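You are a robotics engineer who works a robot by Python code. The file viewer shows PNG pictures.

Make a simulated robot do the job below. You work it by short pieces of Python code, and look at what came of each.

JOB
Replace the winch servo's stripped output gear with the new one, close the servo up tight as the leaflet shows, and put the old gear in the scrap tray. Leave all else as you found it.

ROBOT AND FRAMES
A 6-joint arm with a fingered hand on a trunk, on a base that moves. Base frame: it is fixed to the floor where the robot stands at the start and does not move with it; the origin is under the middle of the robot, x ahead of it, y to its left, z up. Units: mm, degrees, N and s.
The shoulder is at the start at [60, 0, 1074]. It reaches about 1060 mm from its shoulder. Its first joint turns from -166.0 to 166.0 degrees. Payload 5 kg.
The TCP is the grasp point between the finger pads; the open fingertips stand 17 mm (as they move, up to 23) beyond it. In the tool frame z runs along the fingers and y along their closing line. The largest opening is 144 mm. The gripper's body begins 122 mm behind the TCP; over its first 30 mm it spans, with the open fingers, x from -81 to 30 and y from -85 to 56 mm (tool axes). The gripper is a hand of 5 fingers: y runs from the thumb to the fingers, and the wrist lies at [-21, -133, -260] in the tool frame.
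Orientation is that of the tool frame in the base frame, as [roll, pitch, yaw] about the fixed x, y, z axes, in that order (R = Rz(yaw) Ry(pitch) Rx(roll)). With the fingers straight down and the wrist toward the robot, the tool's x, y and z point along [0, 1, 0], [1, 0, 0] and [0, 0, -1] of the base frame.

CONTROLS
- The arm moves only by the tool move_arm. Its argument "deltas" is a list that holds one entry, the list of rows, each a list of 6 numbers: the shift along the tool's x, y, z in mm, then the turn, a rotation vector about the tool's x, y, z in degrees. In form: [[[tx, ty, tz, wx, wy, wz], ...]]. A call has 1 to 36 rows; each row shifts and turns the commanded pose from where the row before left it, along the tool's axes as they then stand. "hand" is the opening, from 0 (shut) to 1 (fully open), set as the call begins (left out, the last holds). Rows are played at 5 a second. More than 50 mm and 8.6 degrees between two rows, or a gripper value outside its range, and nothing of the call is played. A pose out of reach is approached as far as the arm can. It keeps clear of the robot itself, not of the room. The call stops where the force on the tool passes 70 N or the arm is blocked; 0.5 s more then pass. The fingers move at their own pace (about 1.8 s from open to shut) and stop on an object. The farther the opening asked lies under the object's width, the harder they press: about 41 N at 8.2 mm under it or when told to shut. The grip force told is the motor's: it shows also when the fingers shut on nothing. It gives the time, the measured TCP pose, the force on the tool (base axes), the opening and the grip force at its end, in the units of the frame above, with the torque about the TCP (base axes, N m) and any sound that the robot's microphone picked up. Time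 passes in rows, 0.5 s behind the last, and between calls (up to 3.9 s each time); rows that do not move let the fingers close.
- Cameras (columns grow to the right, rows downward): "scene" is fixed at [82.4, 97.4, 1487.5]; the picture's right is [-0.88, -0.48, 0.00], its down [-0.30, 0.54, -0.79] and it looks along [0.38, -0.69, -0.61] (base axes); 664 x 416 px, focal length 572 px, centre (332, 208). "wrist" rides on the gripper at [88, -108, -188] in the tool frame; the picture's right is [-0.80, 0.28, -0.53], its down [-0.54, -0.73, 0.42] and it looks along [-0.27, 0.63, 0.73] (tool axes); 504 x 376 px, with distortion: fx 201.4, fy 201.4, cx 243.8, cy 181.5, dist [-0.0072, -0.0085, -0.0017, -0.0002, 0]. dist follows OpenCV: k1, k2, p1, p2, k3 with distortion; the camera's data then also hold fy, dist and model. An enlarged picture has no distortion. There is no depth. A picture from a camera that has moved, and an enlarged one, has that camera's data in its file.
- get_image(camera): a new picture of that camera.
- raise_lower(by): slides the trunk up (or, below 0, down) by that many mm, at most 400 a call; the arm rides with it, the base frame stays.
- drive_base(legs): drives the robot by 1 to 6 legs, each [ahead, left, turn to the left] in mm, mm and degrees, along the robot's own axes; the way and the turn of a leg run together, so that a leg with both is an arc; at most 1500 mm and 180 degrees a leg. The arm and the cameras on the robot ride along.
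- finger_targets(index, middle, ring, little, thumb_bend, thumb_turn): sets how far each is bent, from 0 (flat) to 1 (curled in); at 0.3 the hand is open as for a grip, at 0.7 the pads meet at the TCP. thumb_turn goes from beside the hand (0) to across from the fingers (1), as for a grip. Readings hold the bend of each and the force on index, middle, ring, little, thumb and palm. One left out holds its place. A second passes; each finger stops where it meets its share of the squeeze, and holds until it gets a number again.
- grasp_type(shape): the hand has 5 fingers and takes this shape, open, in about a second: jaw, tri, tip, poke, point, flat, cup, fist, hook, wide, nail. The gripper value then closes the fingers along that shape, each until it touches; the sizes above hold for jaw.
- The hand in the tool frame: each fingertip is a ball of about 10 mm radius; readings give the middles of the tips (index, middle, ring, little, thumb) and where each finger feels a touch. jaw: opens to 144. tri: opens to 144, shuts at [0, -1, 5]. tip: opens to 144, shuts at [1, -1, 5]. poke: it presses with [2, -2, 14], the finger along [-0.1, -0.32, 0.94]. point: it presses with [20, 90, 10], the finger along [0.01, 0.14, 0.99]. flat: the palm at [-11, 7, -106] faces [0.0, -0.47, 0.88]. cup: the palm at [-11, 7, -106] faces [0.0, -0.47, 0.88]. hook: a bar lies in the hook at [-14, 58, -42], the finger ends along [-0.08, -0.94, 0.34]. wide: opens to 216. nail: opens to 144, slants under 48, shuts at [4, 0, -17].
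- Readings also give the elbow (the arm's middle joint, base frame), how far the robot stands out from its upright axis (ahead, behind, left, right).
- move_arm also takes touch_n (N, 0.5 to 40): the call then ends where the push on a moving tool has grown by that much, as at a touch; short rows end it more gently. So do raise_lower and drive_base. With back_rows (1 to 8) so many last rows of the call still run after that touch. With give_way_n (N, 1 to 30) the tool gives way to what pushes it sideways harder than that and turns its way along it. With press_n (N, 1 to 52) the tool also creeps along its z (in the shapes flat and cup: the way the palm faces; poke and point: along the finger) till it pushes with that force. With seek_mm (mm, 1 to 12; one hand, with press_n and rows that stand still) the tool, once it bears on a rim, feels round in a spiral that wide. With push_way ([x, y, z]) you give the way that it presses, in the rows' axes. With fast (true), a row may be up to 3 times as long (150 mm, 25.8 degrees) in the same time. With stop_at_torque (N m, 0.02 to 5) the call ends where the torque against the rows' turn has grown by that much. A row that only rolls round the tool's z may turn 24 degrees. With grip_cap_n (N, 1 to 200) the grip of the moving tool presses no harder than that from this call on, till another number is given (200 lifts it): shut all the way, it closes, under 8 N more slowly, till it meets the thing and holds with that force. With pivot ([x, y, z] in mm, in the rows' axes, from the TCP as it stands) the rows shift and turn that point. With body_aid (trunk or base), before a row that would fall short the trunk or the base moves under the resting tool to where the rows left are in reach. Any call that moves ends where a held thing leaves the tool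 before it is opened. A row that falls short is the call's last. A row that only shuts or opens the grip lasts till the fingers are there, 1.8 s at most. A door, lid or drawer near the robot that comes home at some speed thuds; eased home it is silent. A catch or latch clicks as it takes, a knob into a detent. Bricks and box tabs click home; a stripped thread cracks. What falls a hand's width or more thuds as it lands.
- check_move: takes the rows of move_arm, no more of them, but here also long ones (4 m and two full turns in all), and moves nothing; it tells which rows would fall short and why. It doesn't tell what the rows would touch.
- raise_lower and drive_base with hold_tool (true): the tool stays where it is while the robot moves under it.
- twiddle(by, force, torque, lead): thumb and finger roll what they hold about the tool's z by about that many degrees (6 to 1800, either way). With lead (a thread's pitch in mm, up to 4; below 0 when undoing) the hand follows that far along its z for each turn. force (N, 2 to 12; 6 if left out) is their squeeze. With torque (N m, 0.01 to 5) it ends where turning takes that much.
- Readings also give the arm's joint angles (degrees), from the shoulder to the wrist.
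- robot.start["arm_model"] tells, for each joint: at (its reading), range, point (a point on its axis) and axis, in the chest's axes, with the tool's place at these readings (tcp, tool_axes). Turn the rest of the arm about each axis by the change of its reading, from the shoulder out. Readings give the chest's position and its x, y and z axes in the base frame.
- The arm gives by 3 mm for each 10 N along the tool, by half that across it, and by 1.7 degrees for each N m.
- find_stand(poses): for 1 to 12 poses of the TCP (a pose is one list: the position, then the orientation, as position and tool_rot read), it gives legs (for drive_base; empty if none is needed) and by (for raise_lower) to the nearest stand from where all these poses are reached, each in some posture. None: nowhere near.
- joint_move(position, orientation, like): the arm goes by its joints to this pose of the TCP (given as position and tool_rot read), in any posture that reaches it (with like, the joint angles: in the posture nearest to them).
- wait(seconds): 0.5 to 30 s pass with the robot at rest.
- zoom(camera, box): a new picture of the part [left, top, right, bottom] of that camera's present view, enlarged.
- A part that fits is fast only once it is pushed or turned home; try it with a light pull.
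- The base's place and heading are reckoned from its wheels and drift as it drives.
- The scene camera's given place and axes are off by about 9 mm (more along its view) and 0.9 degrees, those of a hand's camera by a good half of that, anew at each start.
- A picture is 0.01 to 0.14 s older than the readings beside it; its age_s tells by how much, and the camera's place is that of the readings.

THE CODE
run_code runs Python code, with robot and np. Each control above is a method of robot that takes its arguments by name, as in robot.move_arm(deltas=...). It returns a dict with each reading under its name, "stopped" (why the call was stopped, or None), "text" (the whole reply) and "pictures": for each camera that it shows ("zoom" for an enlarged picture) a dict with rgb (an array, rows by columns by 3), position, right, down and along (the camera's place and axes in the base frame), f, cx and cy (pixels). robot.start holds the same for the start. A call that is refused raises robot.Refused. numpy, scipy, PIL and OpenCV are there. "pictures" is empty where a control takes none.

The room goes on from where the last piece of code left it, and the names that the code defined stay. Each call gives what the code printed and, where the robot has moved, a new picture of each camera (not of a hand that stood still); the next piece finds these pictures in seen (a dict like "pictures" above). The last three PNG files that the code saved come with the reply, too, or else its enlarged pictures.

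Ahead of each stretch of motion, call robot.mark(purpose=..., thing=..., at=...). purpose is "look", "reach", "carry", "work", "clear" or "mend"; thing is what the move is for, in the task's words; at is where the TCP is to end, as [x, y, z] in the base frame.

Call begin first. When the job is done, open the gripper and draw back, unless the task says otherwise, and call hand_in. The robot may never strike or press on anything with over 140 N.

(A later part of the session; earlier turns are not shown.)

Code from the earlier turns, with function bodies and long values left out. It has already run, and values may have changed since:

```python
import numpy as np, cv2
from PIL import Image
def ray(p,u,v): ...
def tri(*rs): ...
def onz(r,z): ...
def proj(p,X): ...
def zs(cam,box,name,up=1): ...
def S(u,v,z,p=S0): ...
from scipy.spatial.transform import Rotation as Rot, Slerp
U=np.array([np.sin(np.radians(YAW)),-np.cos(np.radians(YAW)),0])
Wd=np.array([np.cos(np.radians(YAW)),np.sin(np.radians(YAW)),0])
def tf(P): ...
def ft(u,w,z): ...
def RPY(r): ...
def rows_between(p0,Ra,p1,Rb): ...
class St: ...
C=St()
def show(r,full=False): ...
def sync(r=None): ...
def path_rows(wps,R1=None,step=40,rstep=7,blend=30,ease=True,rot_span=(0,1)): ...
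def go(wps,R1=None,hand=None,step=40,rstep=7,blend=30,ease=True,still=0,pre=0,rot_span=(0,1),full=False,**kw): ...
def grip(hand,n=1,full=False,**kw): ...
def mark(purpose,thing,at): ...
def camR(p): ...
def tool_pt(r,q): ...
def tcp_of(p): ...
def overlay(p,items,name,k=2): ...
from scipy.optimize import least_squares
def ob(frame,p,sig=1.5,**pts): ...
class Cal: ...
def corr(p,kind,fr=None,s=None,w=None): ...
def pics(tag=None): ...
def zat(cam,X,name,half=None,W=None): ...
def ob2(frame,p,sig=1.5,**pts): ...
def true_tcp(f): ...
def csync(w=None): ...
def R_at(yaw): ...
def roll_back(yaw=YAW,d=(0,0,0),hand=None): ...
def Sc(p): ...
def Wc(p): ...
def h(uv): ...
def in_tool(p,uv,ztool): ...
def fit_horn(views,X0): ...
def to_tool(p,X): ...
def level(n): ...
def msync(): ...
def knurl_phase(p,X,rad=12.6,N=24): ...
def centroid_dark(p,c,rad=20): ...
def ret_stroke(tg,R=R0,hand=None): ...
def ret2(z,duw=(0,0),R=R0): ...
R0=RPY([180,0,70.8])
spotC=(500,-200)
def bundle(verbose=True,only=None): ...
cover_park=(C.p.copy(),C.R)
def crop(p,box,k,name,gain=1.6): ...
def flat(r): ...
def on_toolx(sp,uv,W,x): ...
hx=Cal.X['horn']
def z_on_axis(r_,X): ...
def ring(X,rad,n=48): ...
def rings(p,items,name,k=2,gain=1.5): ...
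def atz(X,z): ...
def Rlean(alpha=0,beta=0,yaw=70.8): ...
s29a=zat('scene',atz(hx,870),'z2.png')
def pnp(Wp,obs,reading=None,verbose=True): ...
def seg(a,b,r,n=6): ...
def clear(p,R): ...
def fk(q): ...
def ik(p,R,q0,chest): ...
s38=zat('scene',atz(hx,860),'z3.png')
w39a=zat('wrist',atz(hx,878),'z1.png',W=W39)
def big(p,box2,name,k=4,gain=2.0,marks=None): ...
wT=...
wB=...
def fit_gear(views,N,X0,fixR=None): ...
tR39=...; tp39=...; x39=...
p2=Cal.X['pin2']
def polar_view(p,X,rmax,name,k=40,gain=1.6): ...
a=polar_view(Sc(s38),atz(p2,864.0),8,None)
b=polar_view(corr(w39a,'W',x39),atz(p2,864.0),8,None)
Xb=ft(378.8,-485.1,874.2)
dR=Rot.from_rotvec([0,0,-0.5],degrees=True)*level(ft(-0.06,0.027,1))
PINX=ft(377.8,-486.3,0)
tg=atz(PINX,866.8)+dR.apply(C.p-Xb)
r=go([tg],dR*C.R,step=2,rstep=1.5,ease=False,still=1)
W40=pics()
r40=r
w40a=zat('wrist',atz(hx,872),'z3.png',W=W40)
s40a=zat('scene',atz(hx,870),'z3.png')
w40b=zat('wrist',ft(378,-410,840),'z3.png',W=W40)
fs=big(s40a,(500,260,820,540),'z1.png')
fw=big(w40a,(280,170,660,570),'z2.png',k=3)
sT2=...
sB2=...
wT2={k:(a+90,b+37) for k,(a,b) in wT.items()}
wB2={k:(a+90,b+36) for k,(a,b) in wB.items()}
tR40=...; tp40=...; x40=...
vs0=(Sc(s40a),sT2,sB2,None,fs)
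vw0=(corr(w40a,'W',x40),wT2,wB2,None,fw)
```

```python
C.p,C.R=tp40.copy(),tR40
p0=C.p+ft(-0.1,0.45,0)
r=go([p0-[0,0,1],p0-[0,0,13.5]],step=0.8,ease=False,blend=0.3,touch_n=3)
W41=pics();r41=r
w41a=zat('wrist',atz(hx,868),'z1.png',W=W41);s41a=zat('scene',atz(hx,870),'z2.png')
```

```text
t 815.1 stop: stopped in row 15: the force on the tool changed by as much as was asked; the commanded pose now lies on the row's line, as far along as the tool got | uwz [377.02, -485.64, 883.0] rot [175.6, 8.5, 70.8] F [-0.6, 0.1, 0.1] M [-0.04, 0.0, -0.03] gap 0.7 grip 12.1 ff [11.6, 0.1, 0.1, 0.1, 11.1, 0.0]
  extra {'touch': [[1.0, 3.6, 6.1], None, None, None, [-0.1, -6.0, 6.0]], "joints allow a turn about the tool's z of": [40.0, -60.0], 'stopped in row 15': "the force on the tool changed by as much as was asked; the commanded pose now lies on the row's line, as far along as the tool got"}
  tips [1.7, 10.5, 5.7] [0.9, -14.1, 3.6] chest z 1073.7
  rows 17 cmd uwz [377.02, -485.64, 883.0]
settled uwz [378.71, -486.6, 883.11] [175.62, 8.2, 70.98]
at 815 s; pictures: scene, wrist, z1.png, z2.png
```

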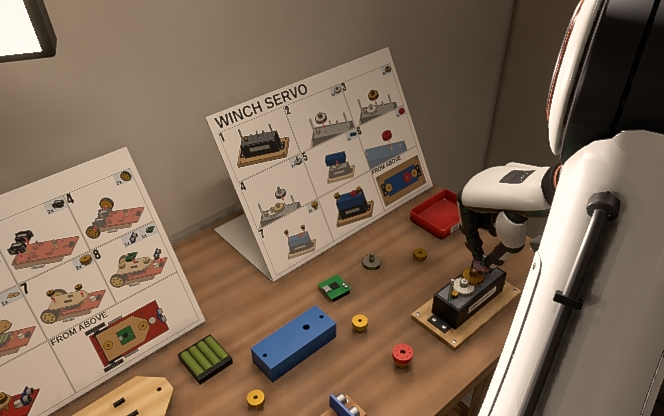

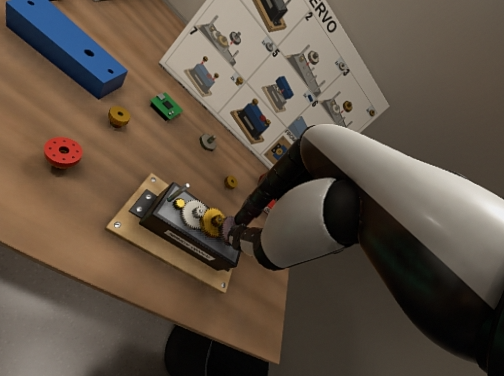

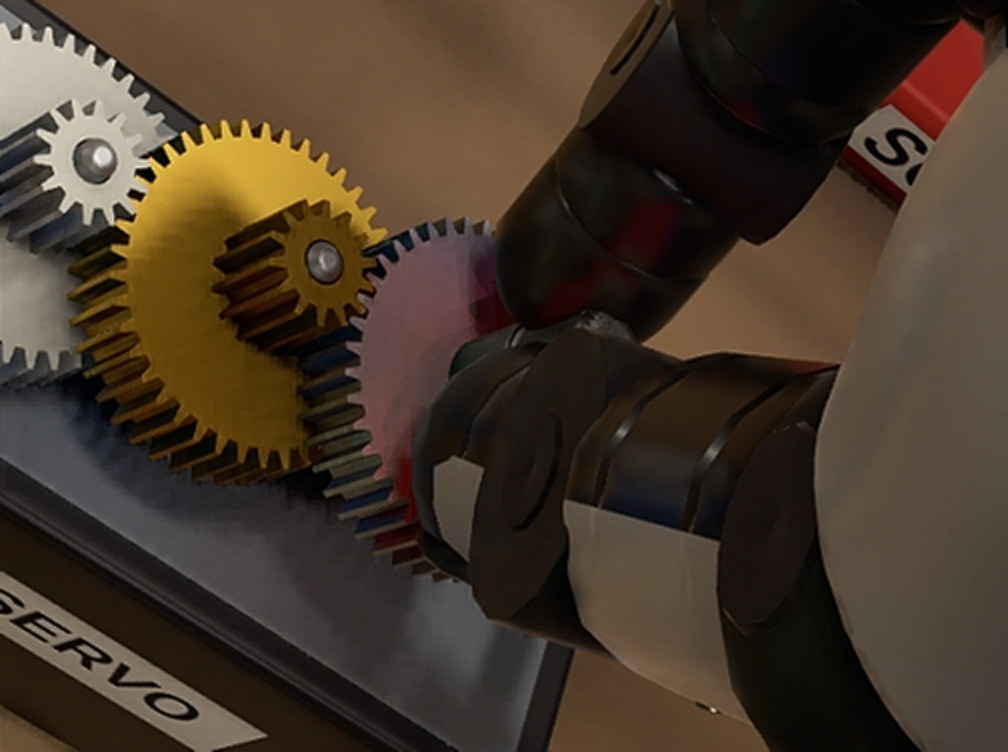

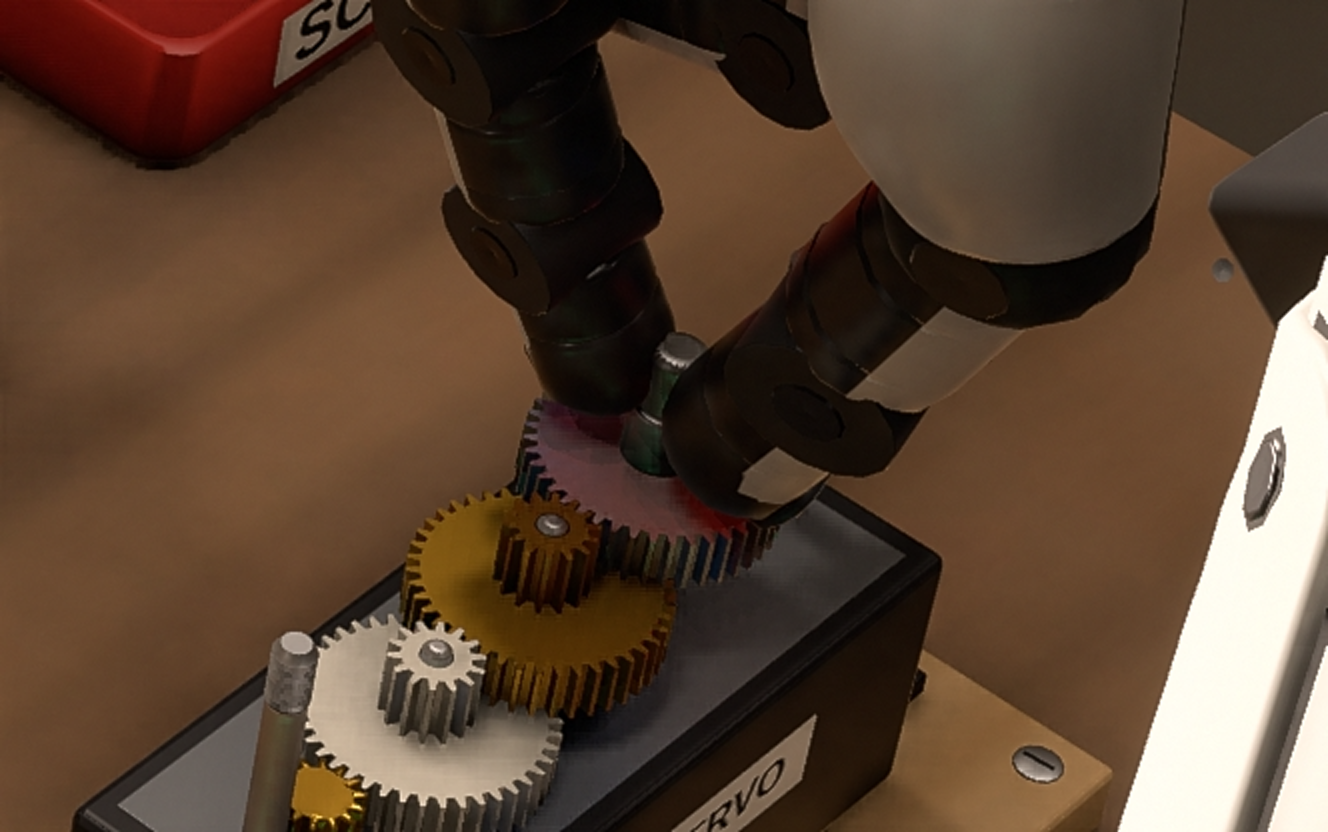

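```python
msync()
mark('work','new output gear',C.p-[0,0,1.5])
r=go([C.p-[0,0,3]],step=0.7,ease=False,touch_n=5)
msync()
mark('clear','new output gear',C.p+[0,0,40])
r=grip(22/144,n=2)
s42a=zat('scene',atz(hx,870),'z2.png')
W42=pics()
w42a=zat('wrist',atz(hx,868),'z1.png',W=W42)
print(np.abs(s42a['rgb'][160:240,300:360].astype(float)-s29a['rgb'][160:240,300:360]).mean())
Image.fromarray(np.clip(np.hstack([cv2.resize(p['rgb'][150:310,250:400],None,fx=4,fy=4,interpolation=cv2.INTER_CUBIC) for p in (s29a,s42a)])*1.8,0,255).astype(np.uint8)).save('z3.png')
```

```text
t 816.9 stop: stopped in row 5: the force on the tool changed by as much as was asked; the commanded pose now lies on the row's line, as far along as the tool got | uwz [377.11, -485.61, 883.0] rot [175.6, 8.5, 70.8] F [-0.9, -0.8, 1.2] M [-0.01, 0.02, 0.03] gap 0.8 grip 11.7 ff [11.5, 0.0, 0.1, 0.0, 12.1, 0.0]
  extra {'touch': [[1.3, 2.6, 7.3], None, None, None, [-0.6, -6.1, 6.4]], "joints allow a turn about the tool's z of": [40.0, -60.0], 'stopped in row 5': "the force on the tool changed by as much as was asked; the commanded pose now lies on the row's line, as far along as the tool got"}
  tips [1.7, 10.5, 5.7] [0.9, -14.1, 3.6] chest z 1073.7
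  rows 5 cmd uwz [377.11, -485.61, 883.0]
t 818.5 stop: None | uwz [377.17, -485.48, 882.9] rot [175.5, 8.5, 70.8] F [-0.2, -0.3, 1.0] M [-0.01, -0.02, -0.03] gap 20.7 grip 0.1 ff [0.0, 0.0, 0.0, 0.0, 0.1, 0.1]
  extra {'mean force': [0.07, 0.17, 0.44], "joints allow a turn about the tool's z of": [40.0, -60.0]}
  tips [1.3, 21.9, 5.9] [-0.6, -21.7, 4.1] chest z 1073.8
settled uwz [378.92, -486.54, 883.03] [175.62, 8.2, 70.99]
14.162708333333333
at 819 s; pictures: scene, wrist, z2.png, z1.png, z3.png
```

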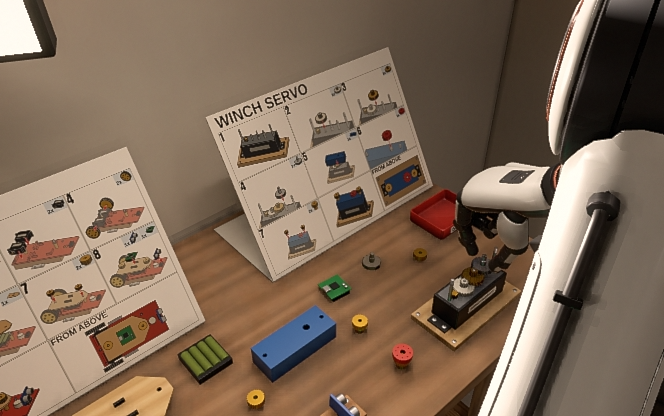

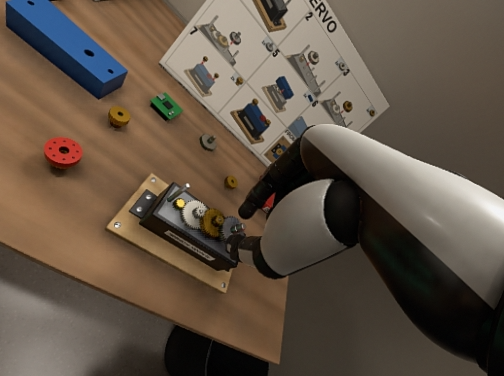

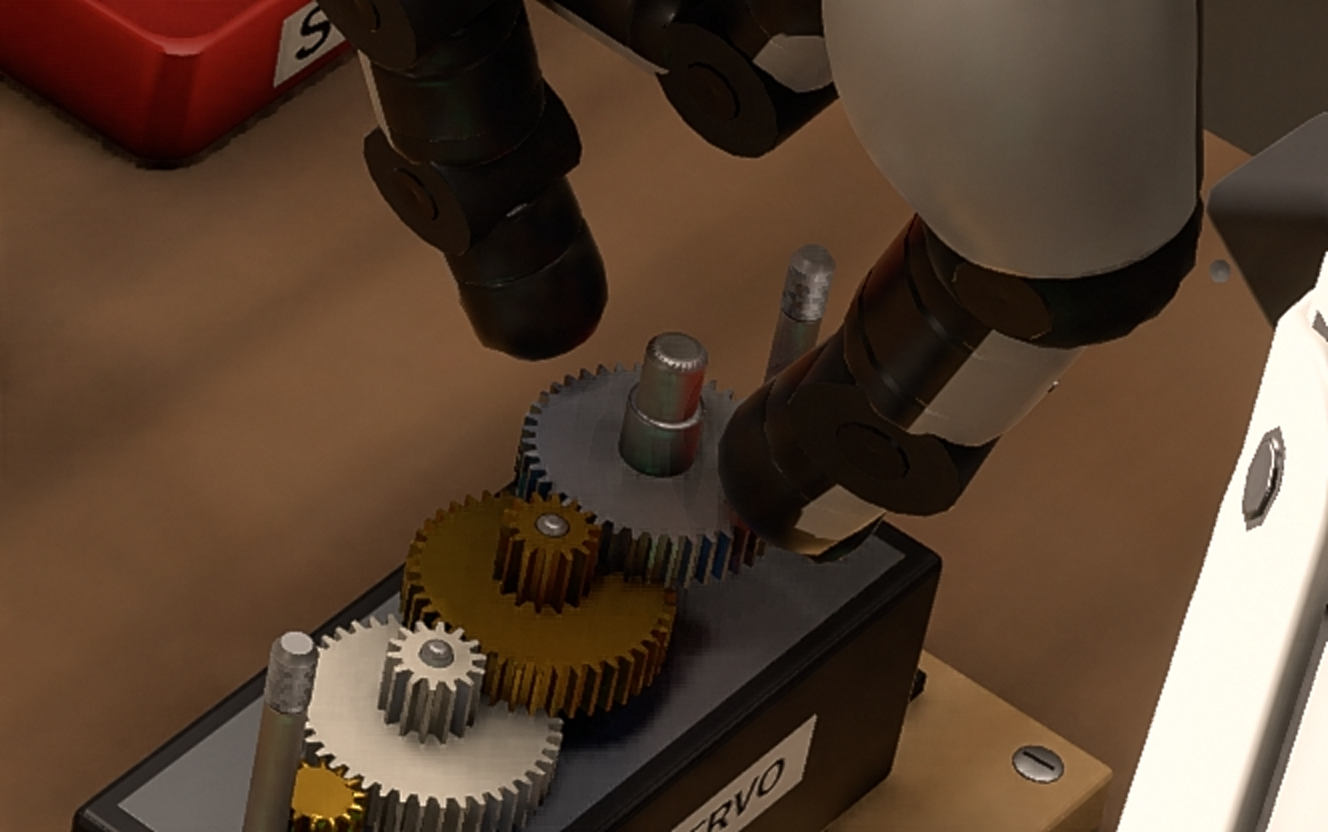

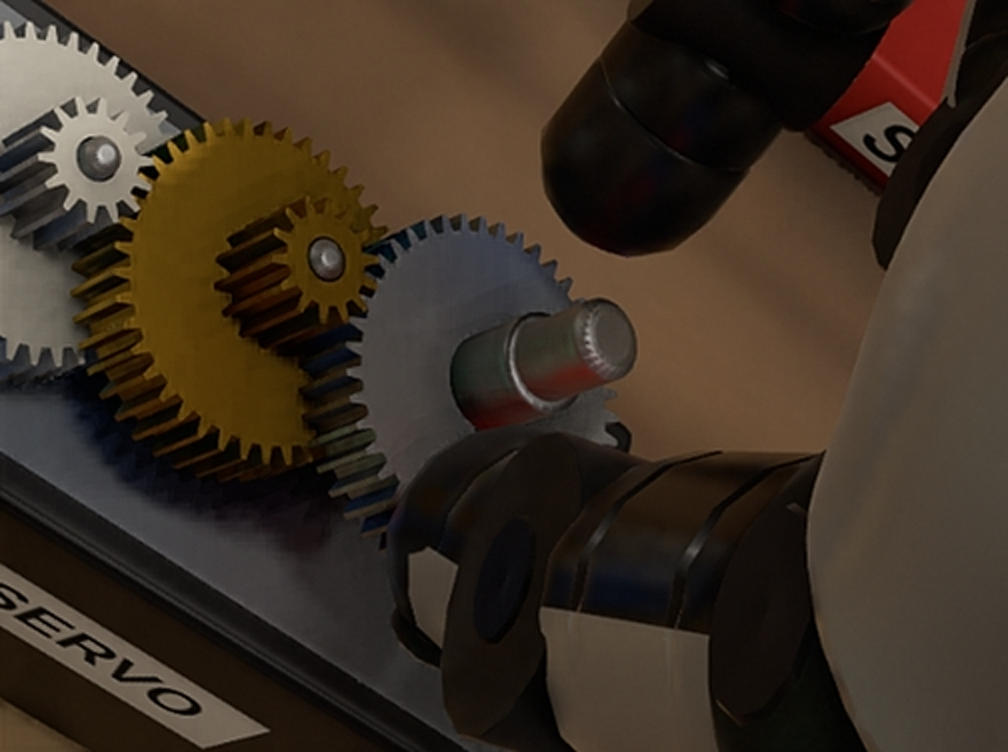

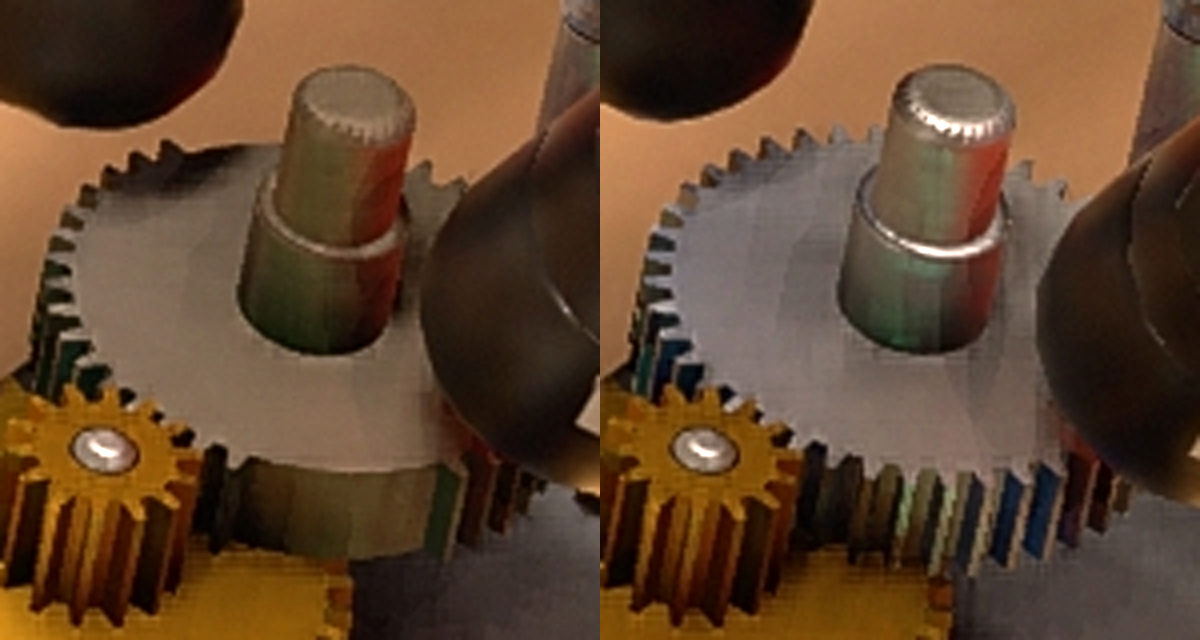

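```python
s43=zat('scene',ft(*spotC,805),'z2.png',half=1.15)
msync()
tg=ft(cover_park[0]@U,cover_park[0]@Wd,850)
mark('reach','blue cover',cover_park[0])
p=tf(C.p)
r=go([ft(p[0],p[1],925),ft(480,-250,890),tg],R0,step=34,blend=40,rot_span=(0.2,0.8))
r=robot.grasp_type(shape='tri');show(r)
W44=pics();r44=r
w44a=zat('wrist',ft(500,-180,814),'z1.png',W=W44,half=1.5)
```

```text
t 822.0 stop: None | uwz [500.9, -200.4, 849.0] rot [-179.9, -0.3, 70.8] F [0.5, 0.2, -1.5] M [0.02, 0.0, -0.02] gap 20.6 grip 0.0 ff [0.1, 0.1, 0.0, 0.1, 0.0, 0.1]
  extra {"joints allow a turn about the tool's z of": [20.0, -90.0]}
  tips [1.0, 20.4, 5.7] [-0.6, -21.7, 4.1] chest z 1072.9
  rows 14 cmd uwz [499.06, -199.47, 850.0]
t 822.9 stop: None | uwz [500.68, -200.05, 849.3] rot [179.9, -0.3, 71.0] F [0.3, 0.3, -0.8] M [-0.01, -0.02, 0.04] gap 134.8 grip 0.1 ff [0.0, 0.0, 0.0, 0.0, 0.1, 0.0]
  tips [11.7, 76.2, 6.1] [-0.1, -82.4, 2.7] chest z 1072.9
settled uwz [500.88, -198.99, 849.74] [179.99, -0.51, 71.14]
at 824 s; pictures: scene, wrist, z2.png, z1.png
```

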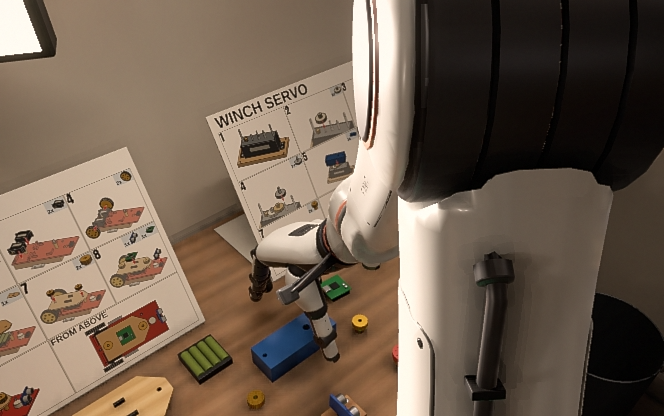

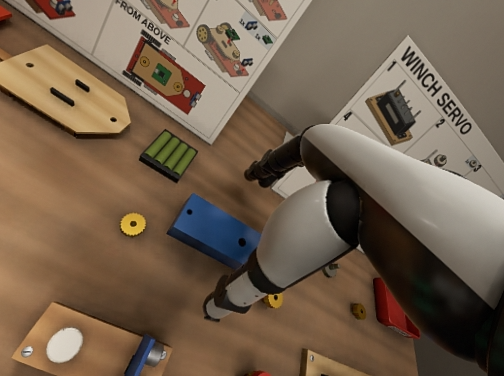

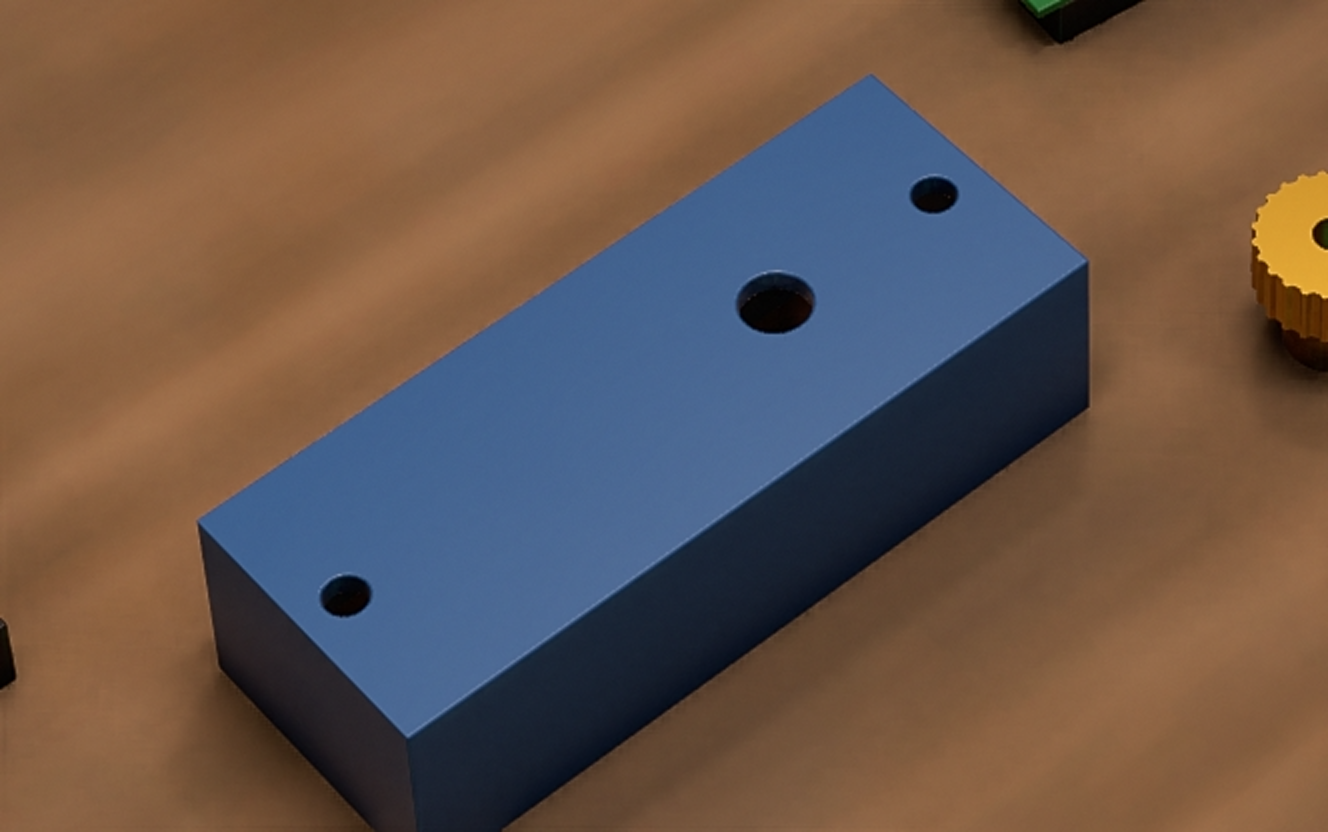

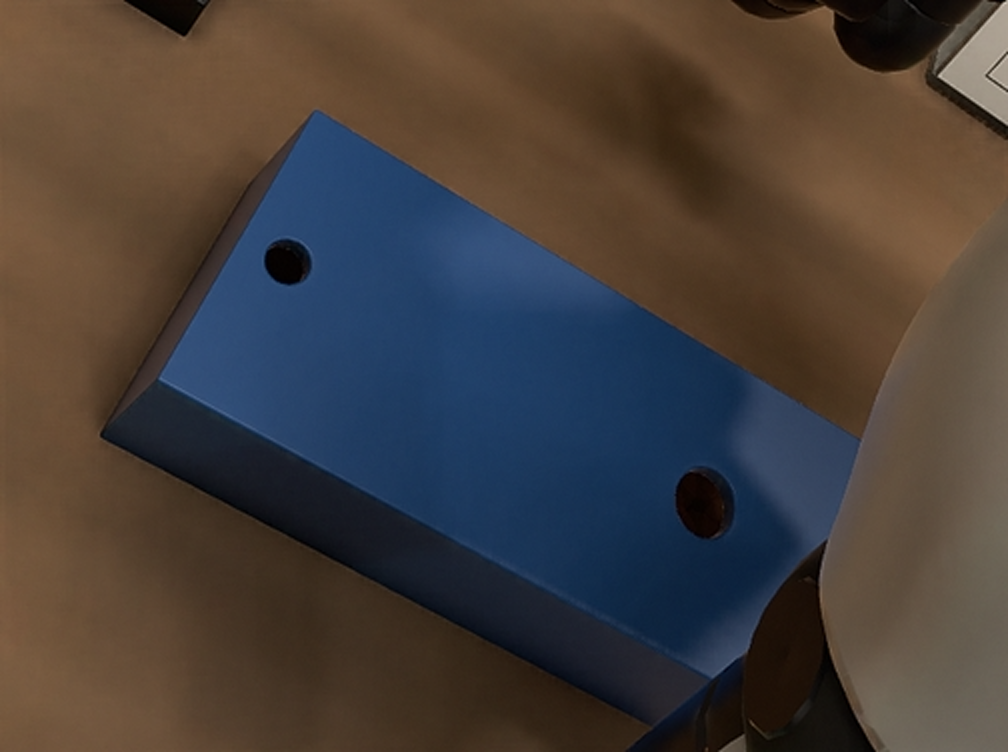

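```python
cv={k:onz(ray(Sc(s43),*h(q)),814.2) for k,q in dict(BL=(198,522),FL=(408,738),FR=(1088,261),BR=(872,73),hA=(346,595),hS=(776,302),hB=(934,194)).items()}
cc=np.mean([cv[k] for k in('BL','FL','FR','BR')],0);print('centre',tf(cc));print({k:tf(v-cc)[:2].round(2).tolist() for k,v in cv.items()})
print('wrist',tf(onz(ray(Wc(w44a),*h((288,261))),814.2)),tf(onz(ray(Wc(w44a),*h((705,503))),814.2)),'scene',tf(cv['hA']),tf(cv['hS']))
sync(r44);C.p=C.p+ft(0.5,0,0)
tg=ft(tf(cc)[0]+1.2,tf(cc)[1]-0.5,806.5)
r=go([tg+[0,0,22],tg],RPY([180,0,70.9]),hand=62/144,step=8,blend=8)
mark('carry','blue cover',ft(378.5,-463,862))
r=grip(0,n=4,grip_cap_n=14)
p=tf(C.p)
r=go([ft(p[0],p[1],860),ft(440,-340,925),ft(379,-463.2,928),ft(379,-463.2,912)],step=30,blend=30,still=1)
W45=pics();r45=r
w45a=zat('wrist',ft(378,-425,890),'z1.png',W=W45,half=1.5);s45a=zat('scene',ft(378,-464,885),'z2.png',half=1.25)
```

```text
centre [ 498.3 -197.8  814.2]
{'BL': [24.13, 62.9], 'FL': [-25.01, 62.49], 'FR': [-24.31, -62.69], 'BR': [25.19, -62.7], 'hA': [-0.05, 54.71], 'hS': [0.4, -23.41], 'hB': [0.63, -54.12]}
wrist [ 498.3 -142.1  814.2] [ 498.7 -220.   814.2] scene [ 498.2 -143.1  814.2] [ 498.7 -221.2  814.2]
t 829.1 stop: None | uwz [498.44, -198.51, 807.0] rot [180.0, 0.2, 70.5] F [0.3, 0.5, 0.2] M [-0.01, 0.01, -0.05] gap 61.6 grip 0.1 ff [0.1, 0.0, 0.0, 0.1, 0.1, 0.0]
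  extra {"joints allow a turn about the tool's z of": [10.0, -90.0]}
  tips [11.9, 40.8, 5.7] [0.2, -42.3, 3.5] chest z 1072.9
  rows 9 cmd uwz [499.47, -198.28, 806.5]
t 831.0 stop: None | uwz [498.4, -198.42, 806.9] rot [-180.0, 0.3, 70.5] F [0.3, 1.1, -0.2] M [0.0, 0.0, 0.0] gap 44.8 grip 14.0 ff [7.3, 6.0, 0.0, 0.0, 13.2, 0.0]
  extra {'mean force': [0.23, -0.11, 0.04], 'touch': [[11.8, 26.0, 6.3], [-11.9, 25.0, 5.1], None, None, [-0.3, -25.0, 3.6]], "joints allow a turn about the tool's z of": [10.0, -90.0]}
  tips [11.4, 31.3, 5.9] [0.5, -33.9, 3.8] chest z 1072.9
t 834.8 stop: None | uwz [376.85, -462.59, 913.1] rot [-180.0, 0.2, 70.5] F [0.1, 0.2, -0.5] M [0.0, -0.01, -0.02] gap 45.0 grip 14.3 ff [7.1, 6.0, 0.0, 0.0, 13.1, 0.1]
  extra {'touch': [[11.8, 25.0, 5.4], [-12.0, 25.3, 4.8], None, None, [-0.3, -24.9, 3.7]], "joints allow a turn about the tool's z of": [40.0, -60.0]}
  tips [11.4, 31.3, 5.9] [0.0, -33.2, 4.1] chest z 1073.4
  rows 17 cmd uwz [379.0, -463.2, 912.0]
settled uwz [377.51, -462.45, 913.03] [179.8, 0.04, 70.58]
at 835 s; pictures: scene, wrist, z1.png, z2.png
```

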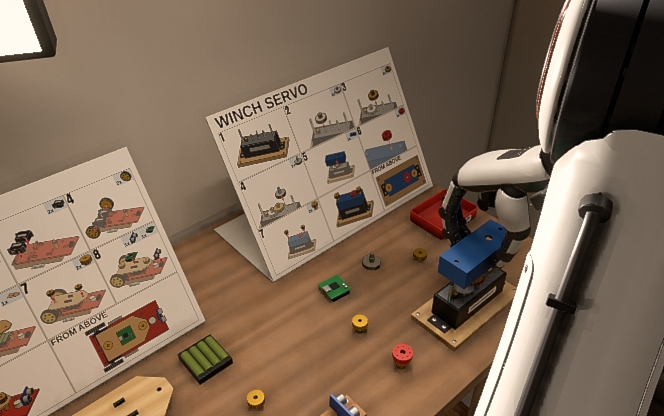

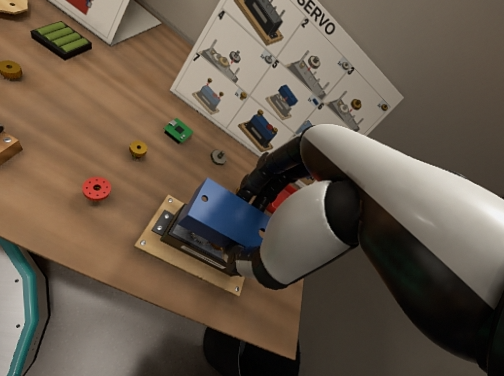

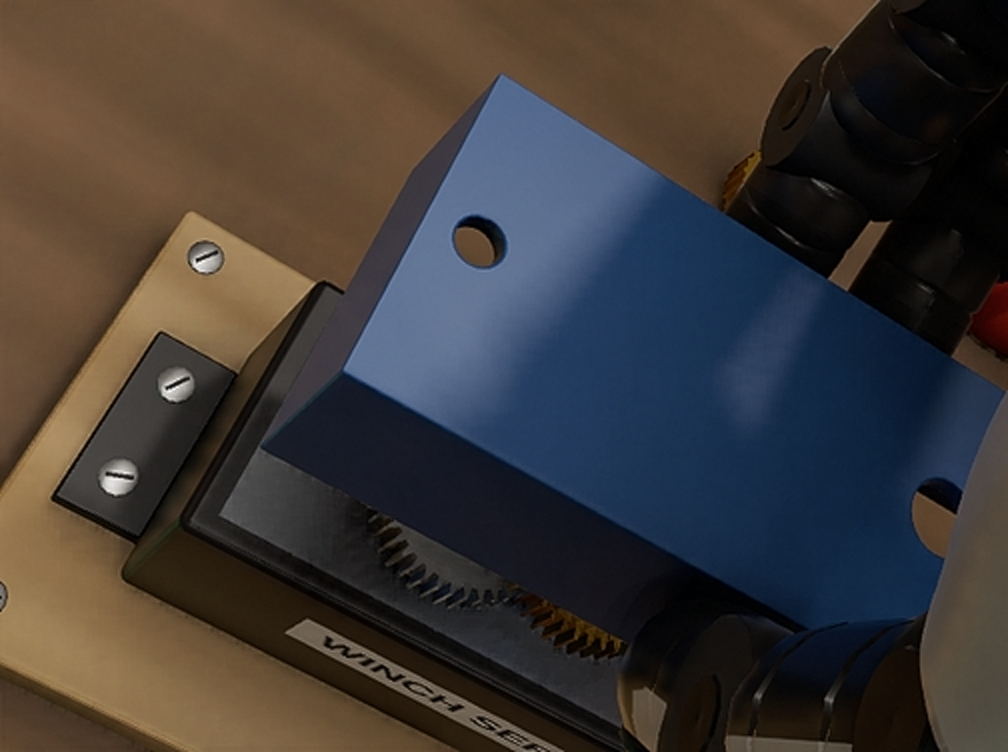

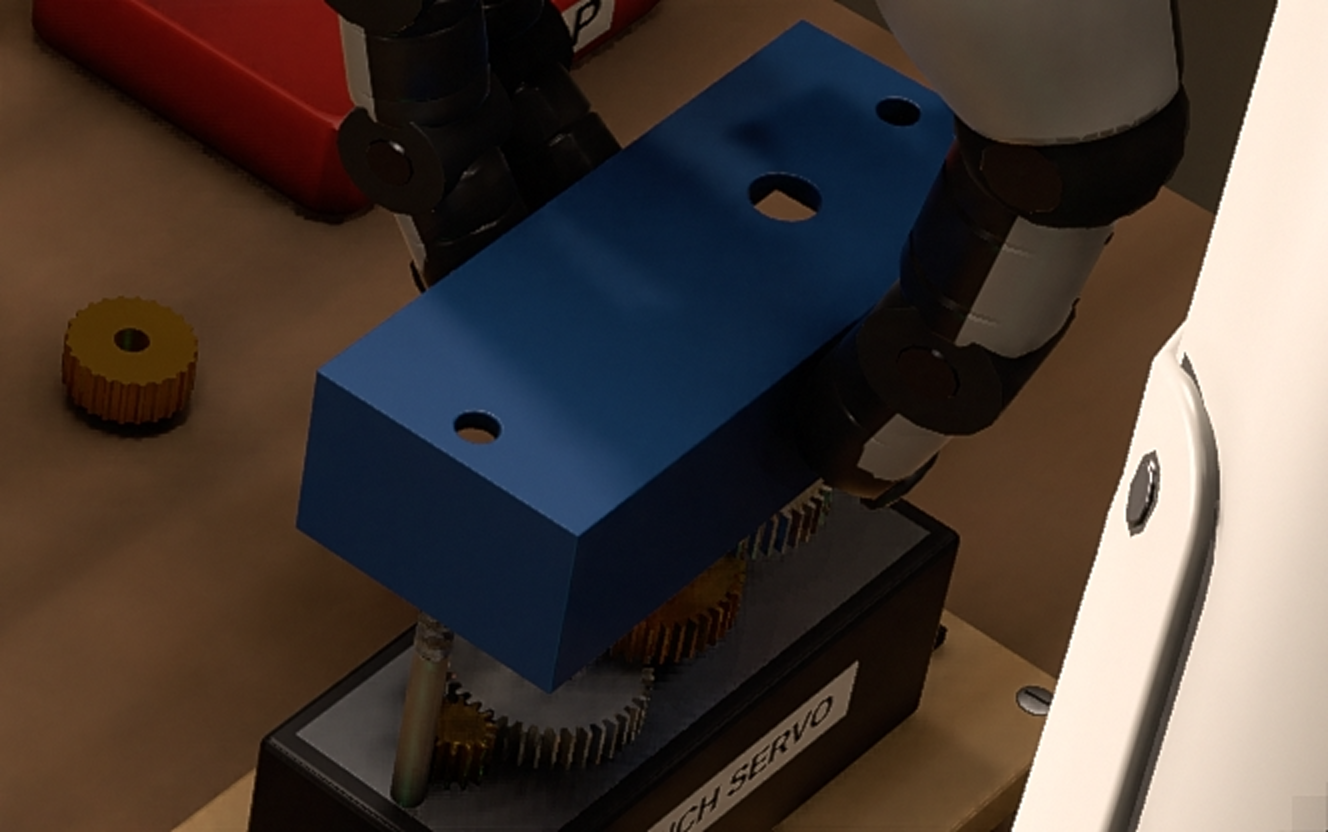

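```python
CM=dict(BL=(24.65,62.7,0),FL=(-24.65,62.7,0),FR=(-24.65,-62.7,0),BR=(24.65,-62.7,0),hA=(0,54.4,0),hB=(0,-54.4,0),hS=(0,-23.7,0),BLl=(24.65,62.7,-33.8),FLl=(-24.65,62.7,-33.8))
def fit_cover(views,X0):
    def res(x):
        R=Rot.from_rotvec(x[3:],degrees=True)
        return np.concatenate([proj(p,x[:3]+R.apply(ft(*CM[k])))-h(uv) for p,d in views for k,uv in d.items()])
    o=least_squares(res,np.r_[X0,0,0,0]);x=o.x
    print('cover',tf(x[:3]).round(2).tolist(),'rot about u,w,z',tf(x[3:]).round(2).tolist(),'rms',round(np.sqrt(np.mean(o.fun**2)),2))
    return x[:3],Rot.from_rotvec(x[3:],degrees=True)
x45,tp45,tR45=pnp(W45,[(w45a,'sb',(205,257)),(w45a,'tabb',(176,385)),(w45a,'tabf',(117,477)),(w45a,'dkFL',(220,516))],r45)
vS=(Sc(s45a),dict(BL=(317,373),FL=(579,536),BR=(802,20),hA=(478,427),hB=(898,111),hS=(785,197),BLl=(296,527),FLl=(551,693)))
vW=(corr(w45a,'W',x45),dict(BL=(502,74),FL=(344,371),hA=(480,241),FLl=(261,446)))
fit_cover([vS],ft(378,-463,920))
Xc,Rc_=fit_cover([vS,vW],ft(378,-463,920))
sA,sB_=Cal.X['studA'],Cal.X['studB'];mid=(sA+sB_)/2;dv=tf(sA-sB_);yawS=np.degrees(np.arctan2(-dv[0],dv[1]));print('studs mid',tf(mid),'yaw',yawS)
Rtarget=Rot.from_rotvec([0,0,yawS],degrees=True)
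```

```text
pnp d [-0.66, -0.16, -0.42, -0.04, 0.06, 0.02] cost 1.5 tcp [376.94, -462.83, 912.61]
cover [378.31, -464.94, 917.21] rot about u,w,z [-0.23, 0.51, 0.84] rms 0.6
cover [376.49, -461.83, 920.35] rot about u,w,z [0.0, 0.44, 0.95] rms 0.81
studs mid [ 377.8 -462.5  880.2] yaw 0.143893613705149
at 835 s; pictures: none, as the robot has not moved
```

```python
C.p,C.R=tp45.copy(),tR45
dR=Rtarget*Rc_.inv();off=dR.apply(C.p-Xc)
r=go([atz(mid,912)+off,atz(mid,887)+off],dR*C.R,step=4,ease=False,blend=3,rot_span=(0,0.25),touch_n=3,still=1)
W46=pics();r46=r
w46a=zat('wrist',ft(378,-425,870),'z1.png',W=W46,half=1.5);s46a=zat('scene',ft(378,-464,875),'z2.png',half=1.1)
```

```text
t 837.2 stop: None | uwz [377.5, -463.84, 878.2] rot [179.4, 0.0, 70.0] F [0.4, 1.1, 0.1] M [0.03, 0.0, -0.01] gap 45.0 grip 14.3 ff [7.1, 5.9, 0.1, 0.1, 13.0, 0.1]
  extra {'touch': [[12.1, 24.8, 6.6], [-12.3, 25.5, 4.5], None, None, [0.9, -25.7, 4.5]], "joints allow a turn about the tool's z of": [40.0, -60.0]}
  tips [11.4, 31.3, 5.9] [0.0, -33.2, 4.1] chest z 1073.4
  rows 10 cmd uwz [378.34, -463.54, 879.26]
settled uwz [378.13, -464.41, 879.1] [179.33, -0.18, 70.03]
at 837 s; pictures: scene, wrist, z1.png, z2.png
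```

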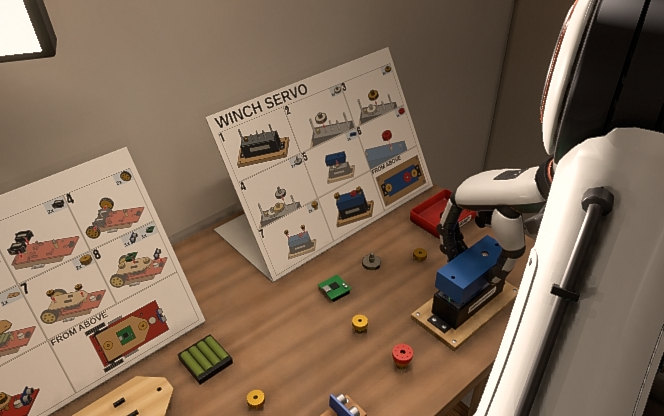

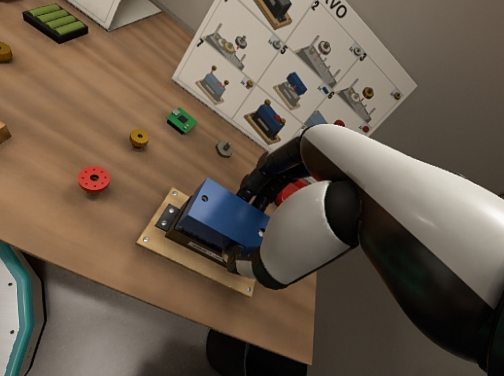

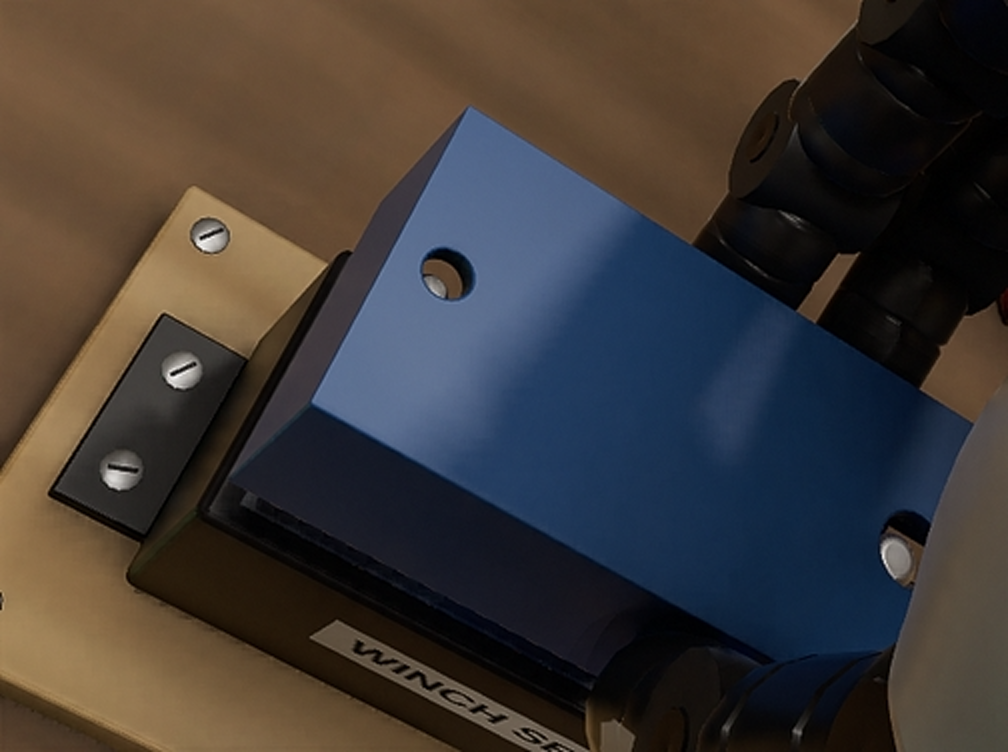

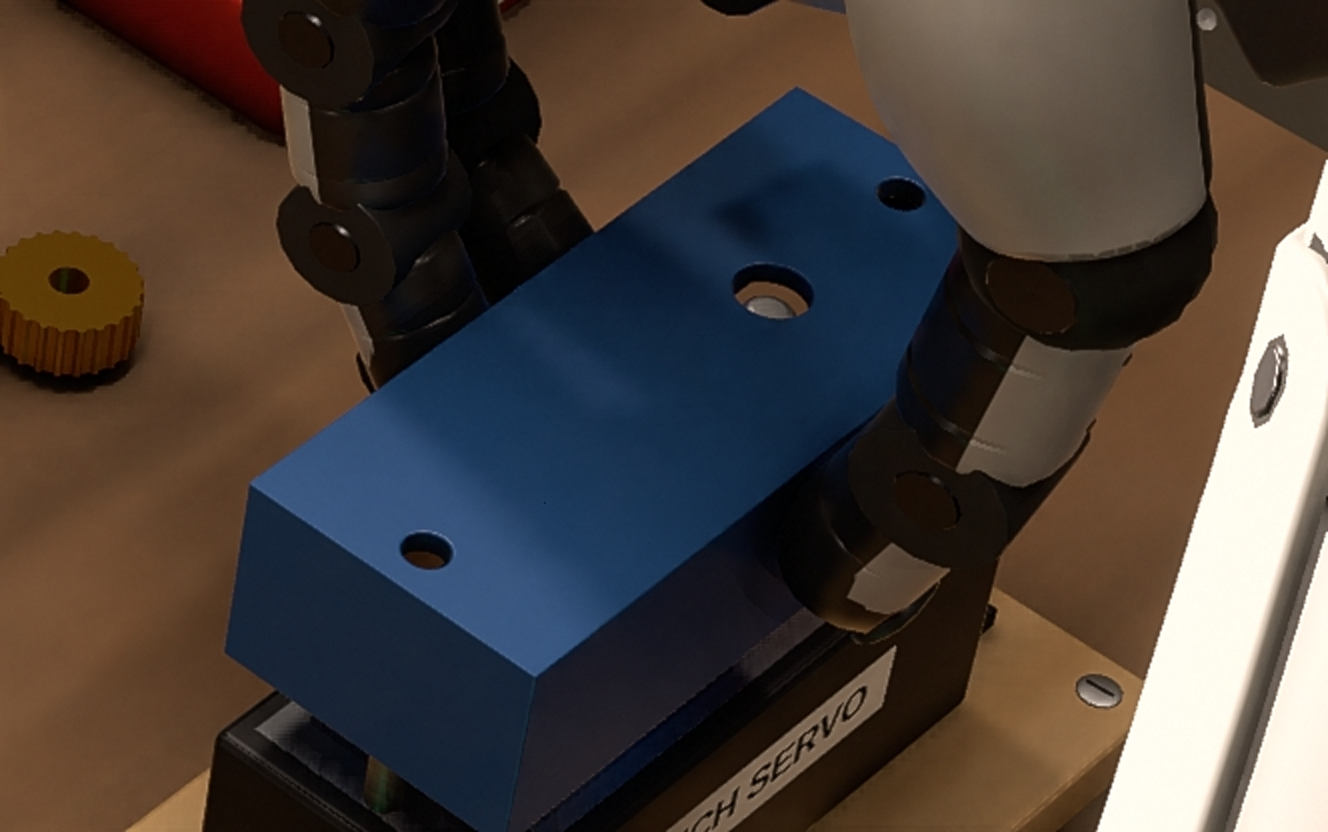

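```python
x46,tp46,tR46=pnp(W46,[(w46a,'sb',(210,235)),(w46a,'tabb',(182,370)),(w46a,'tabf',(121,470)),(w46a,'horn',(897,557))],r46)
vS=(Sc(s46a),dict(BL=(250,485),FL=(537,678),BR=(797,87),hA=(427,550),hB=(900,193),hS=(773,291),BLl=(226,653)))
vW=(corr(w46a,'W',x46),dict(BL=(470,106),FL=(312,403),hA=(448,273),FLl=(229,478)))
Xc,Rc_=fit_cover([vS,vW],ft(378,-463,887))
err=tf(mid-Xc);print('err',err.round(2).tolist())
C.p,C.R=tp46.copy(),tR46
dR=Rtarget*Rc_.inv();off=dR.apply(C.p-Xc)
if np.hypot(err[0],err[1])<1.5:
    r=go([atz(mid,885.5)+off,atz(mid,867)+off],dR*C.R,step=1.2,ease=False,blend=0.5,rot_span=(0,0.12),touch_n=5)
    W47=pics();r47=r
    w47a=zat('wrist',ft(378,-425,860),'z1.png',W=W47,half=1.5);s47a=zat('scene',ft(378,-464,865),'z2.png')
```

```text
pnp d [0.18, 0.43, -0.91, 0.01, -0.05, -0.04] cost 1.2 tcp [378.17, -463.95, 878.19]
cover [377.7, -462.94, 886.07] rot about u,w,z [0.11, -0.33, 0.41] rms 0.75
err [0.14, 0.4, -5.87]
t 840.5 stop: stopped in row 14: the force on the tool changed by as much as was asked; the commanded pose now lies on the row's line, as far along as the tool got | uwz [377.31, -463.59, 867.5] rot [179.8, 0.6, 69.5] F [0.0, -2.1, 1.3] M [-0.04, 0.01, 0.05] gap 44.0 grip 13.8 ff [7.2, 7.0, 0.0, 0.0, 13.6, 0.0]
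  extra {'touch': [[12.2, 23.0, 6.2], [-13.0, 24.4, 5.4], None, None, [0.4, -25.4, 4.0]], "joints allow a turn about the tool's z of": [40.0, -60.0], 'stopped in row 14': "the force on the tool changed by as much as was asked; the commanded pose now lies on the row's line, as far along as the tool got"}
  tips [11.4, 31.3, 5.9] [-1.2, -33.9, 4.0] chest z 1073.3
  rows 16 cmd uwz [377.31, -463.59, 867.5]
settled uwz [378.69, -463.45, 867.68] [179.58, 0.31, 69.67]
at 841 s; pictures: scene, wrist, z1.png, z2.png
```

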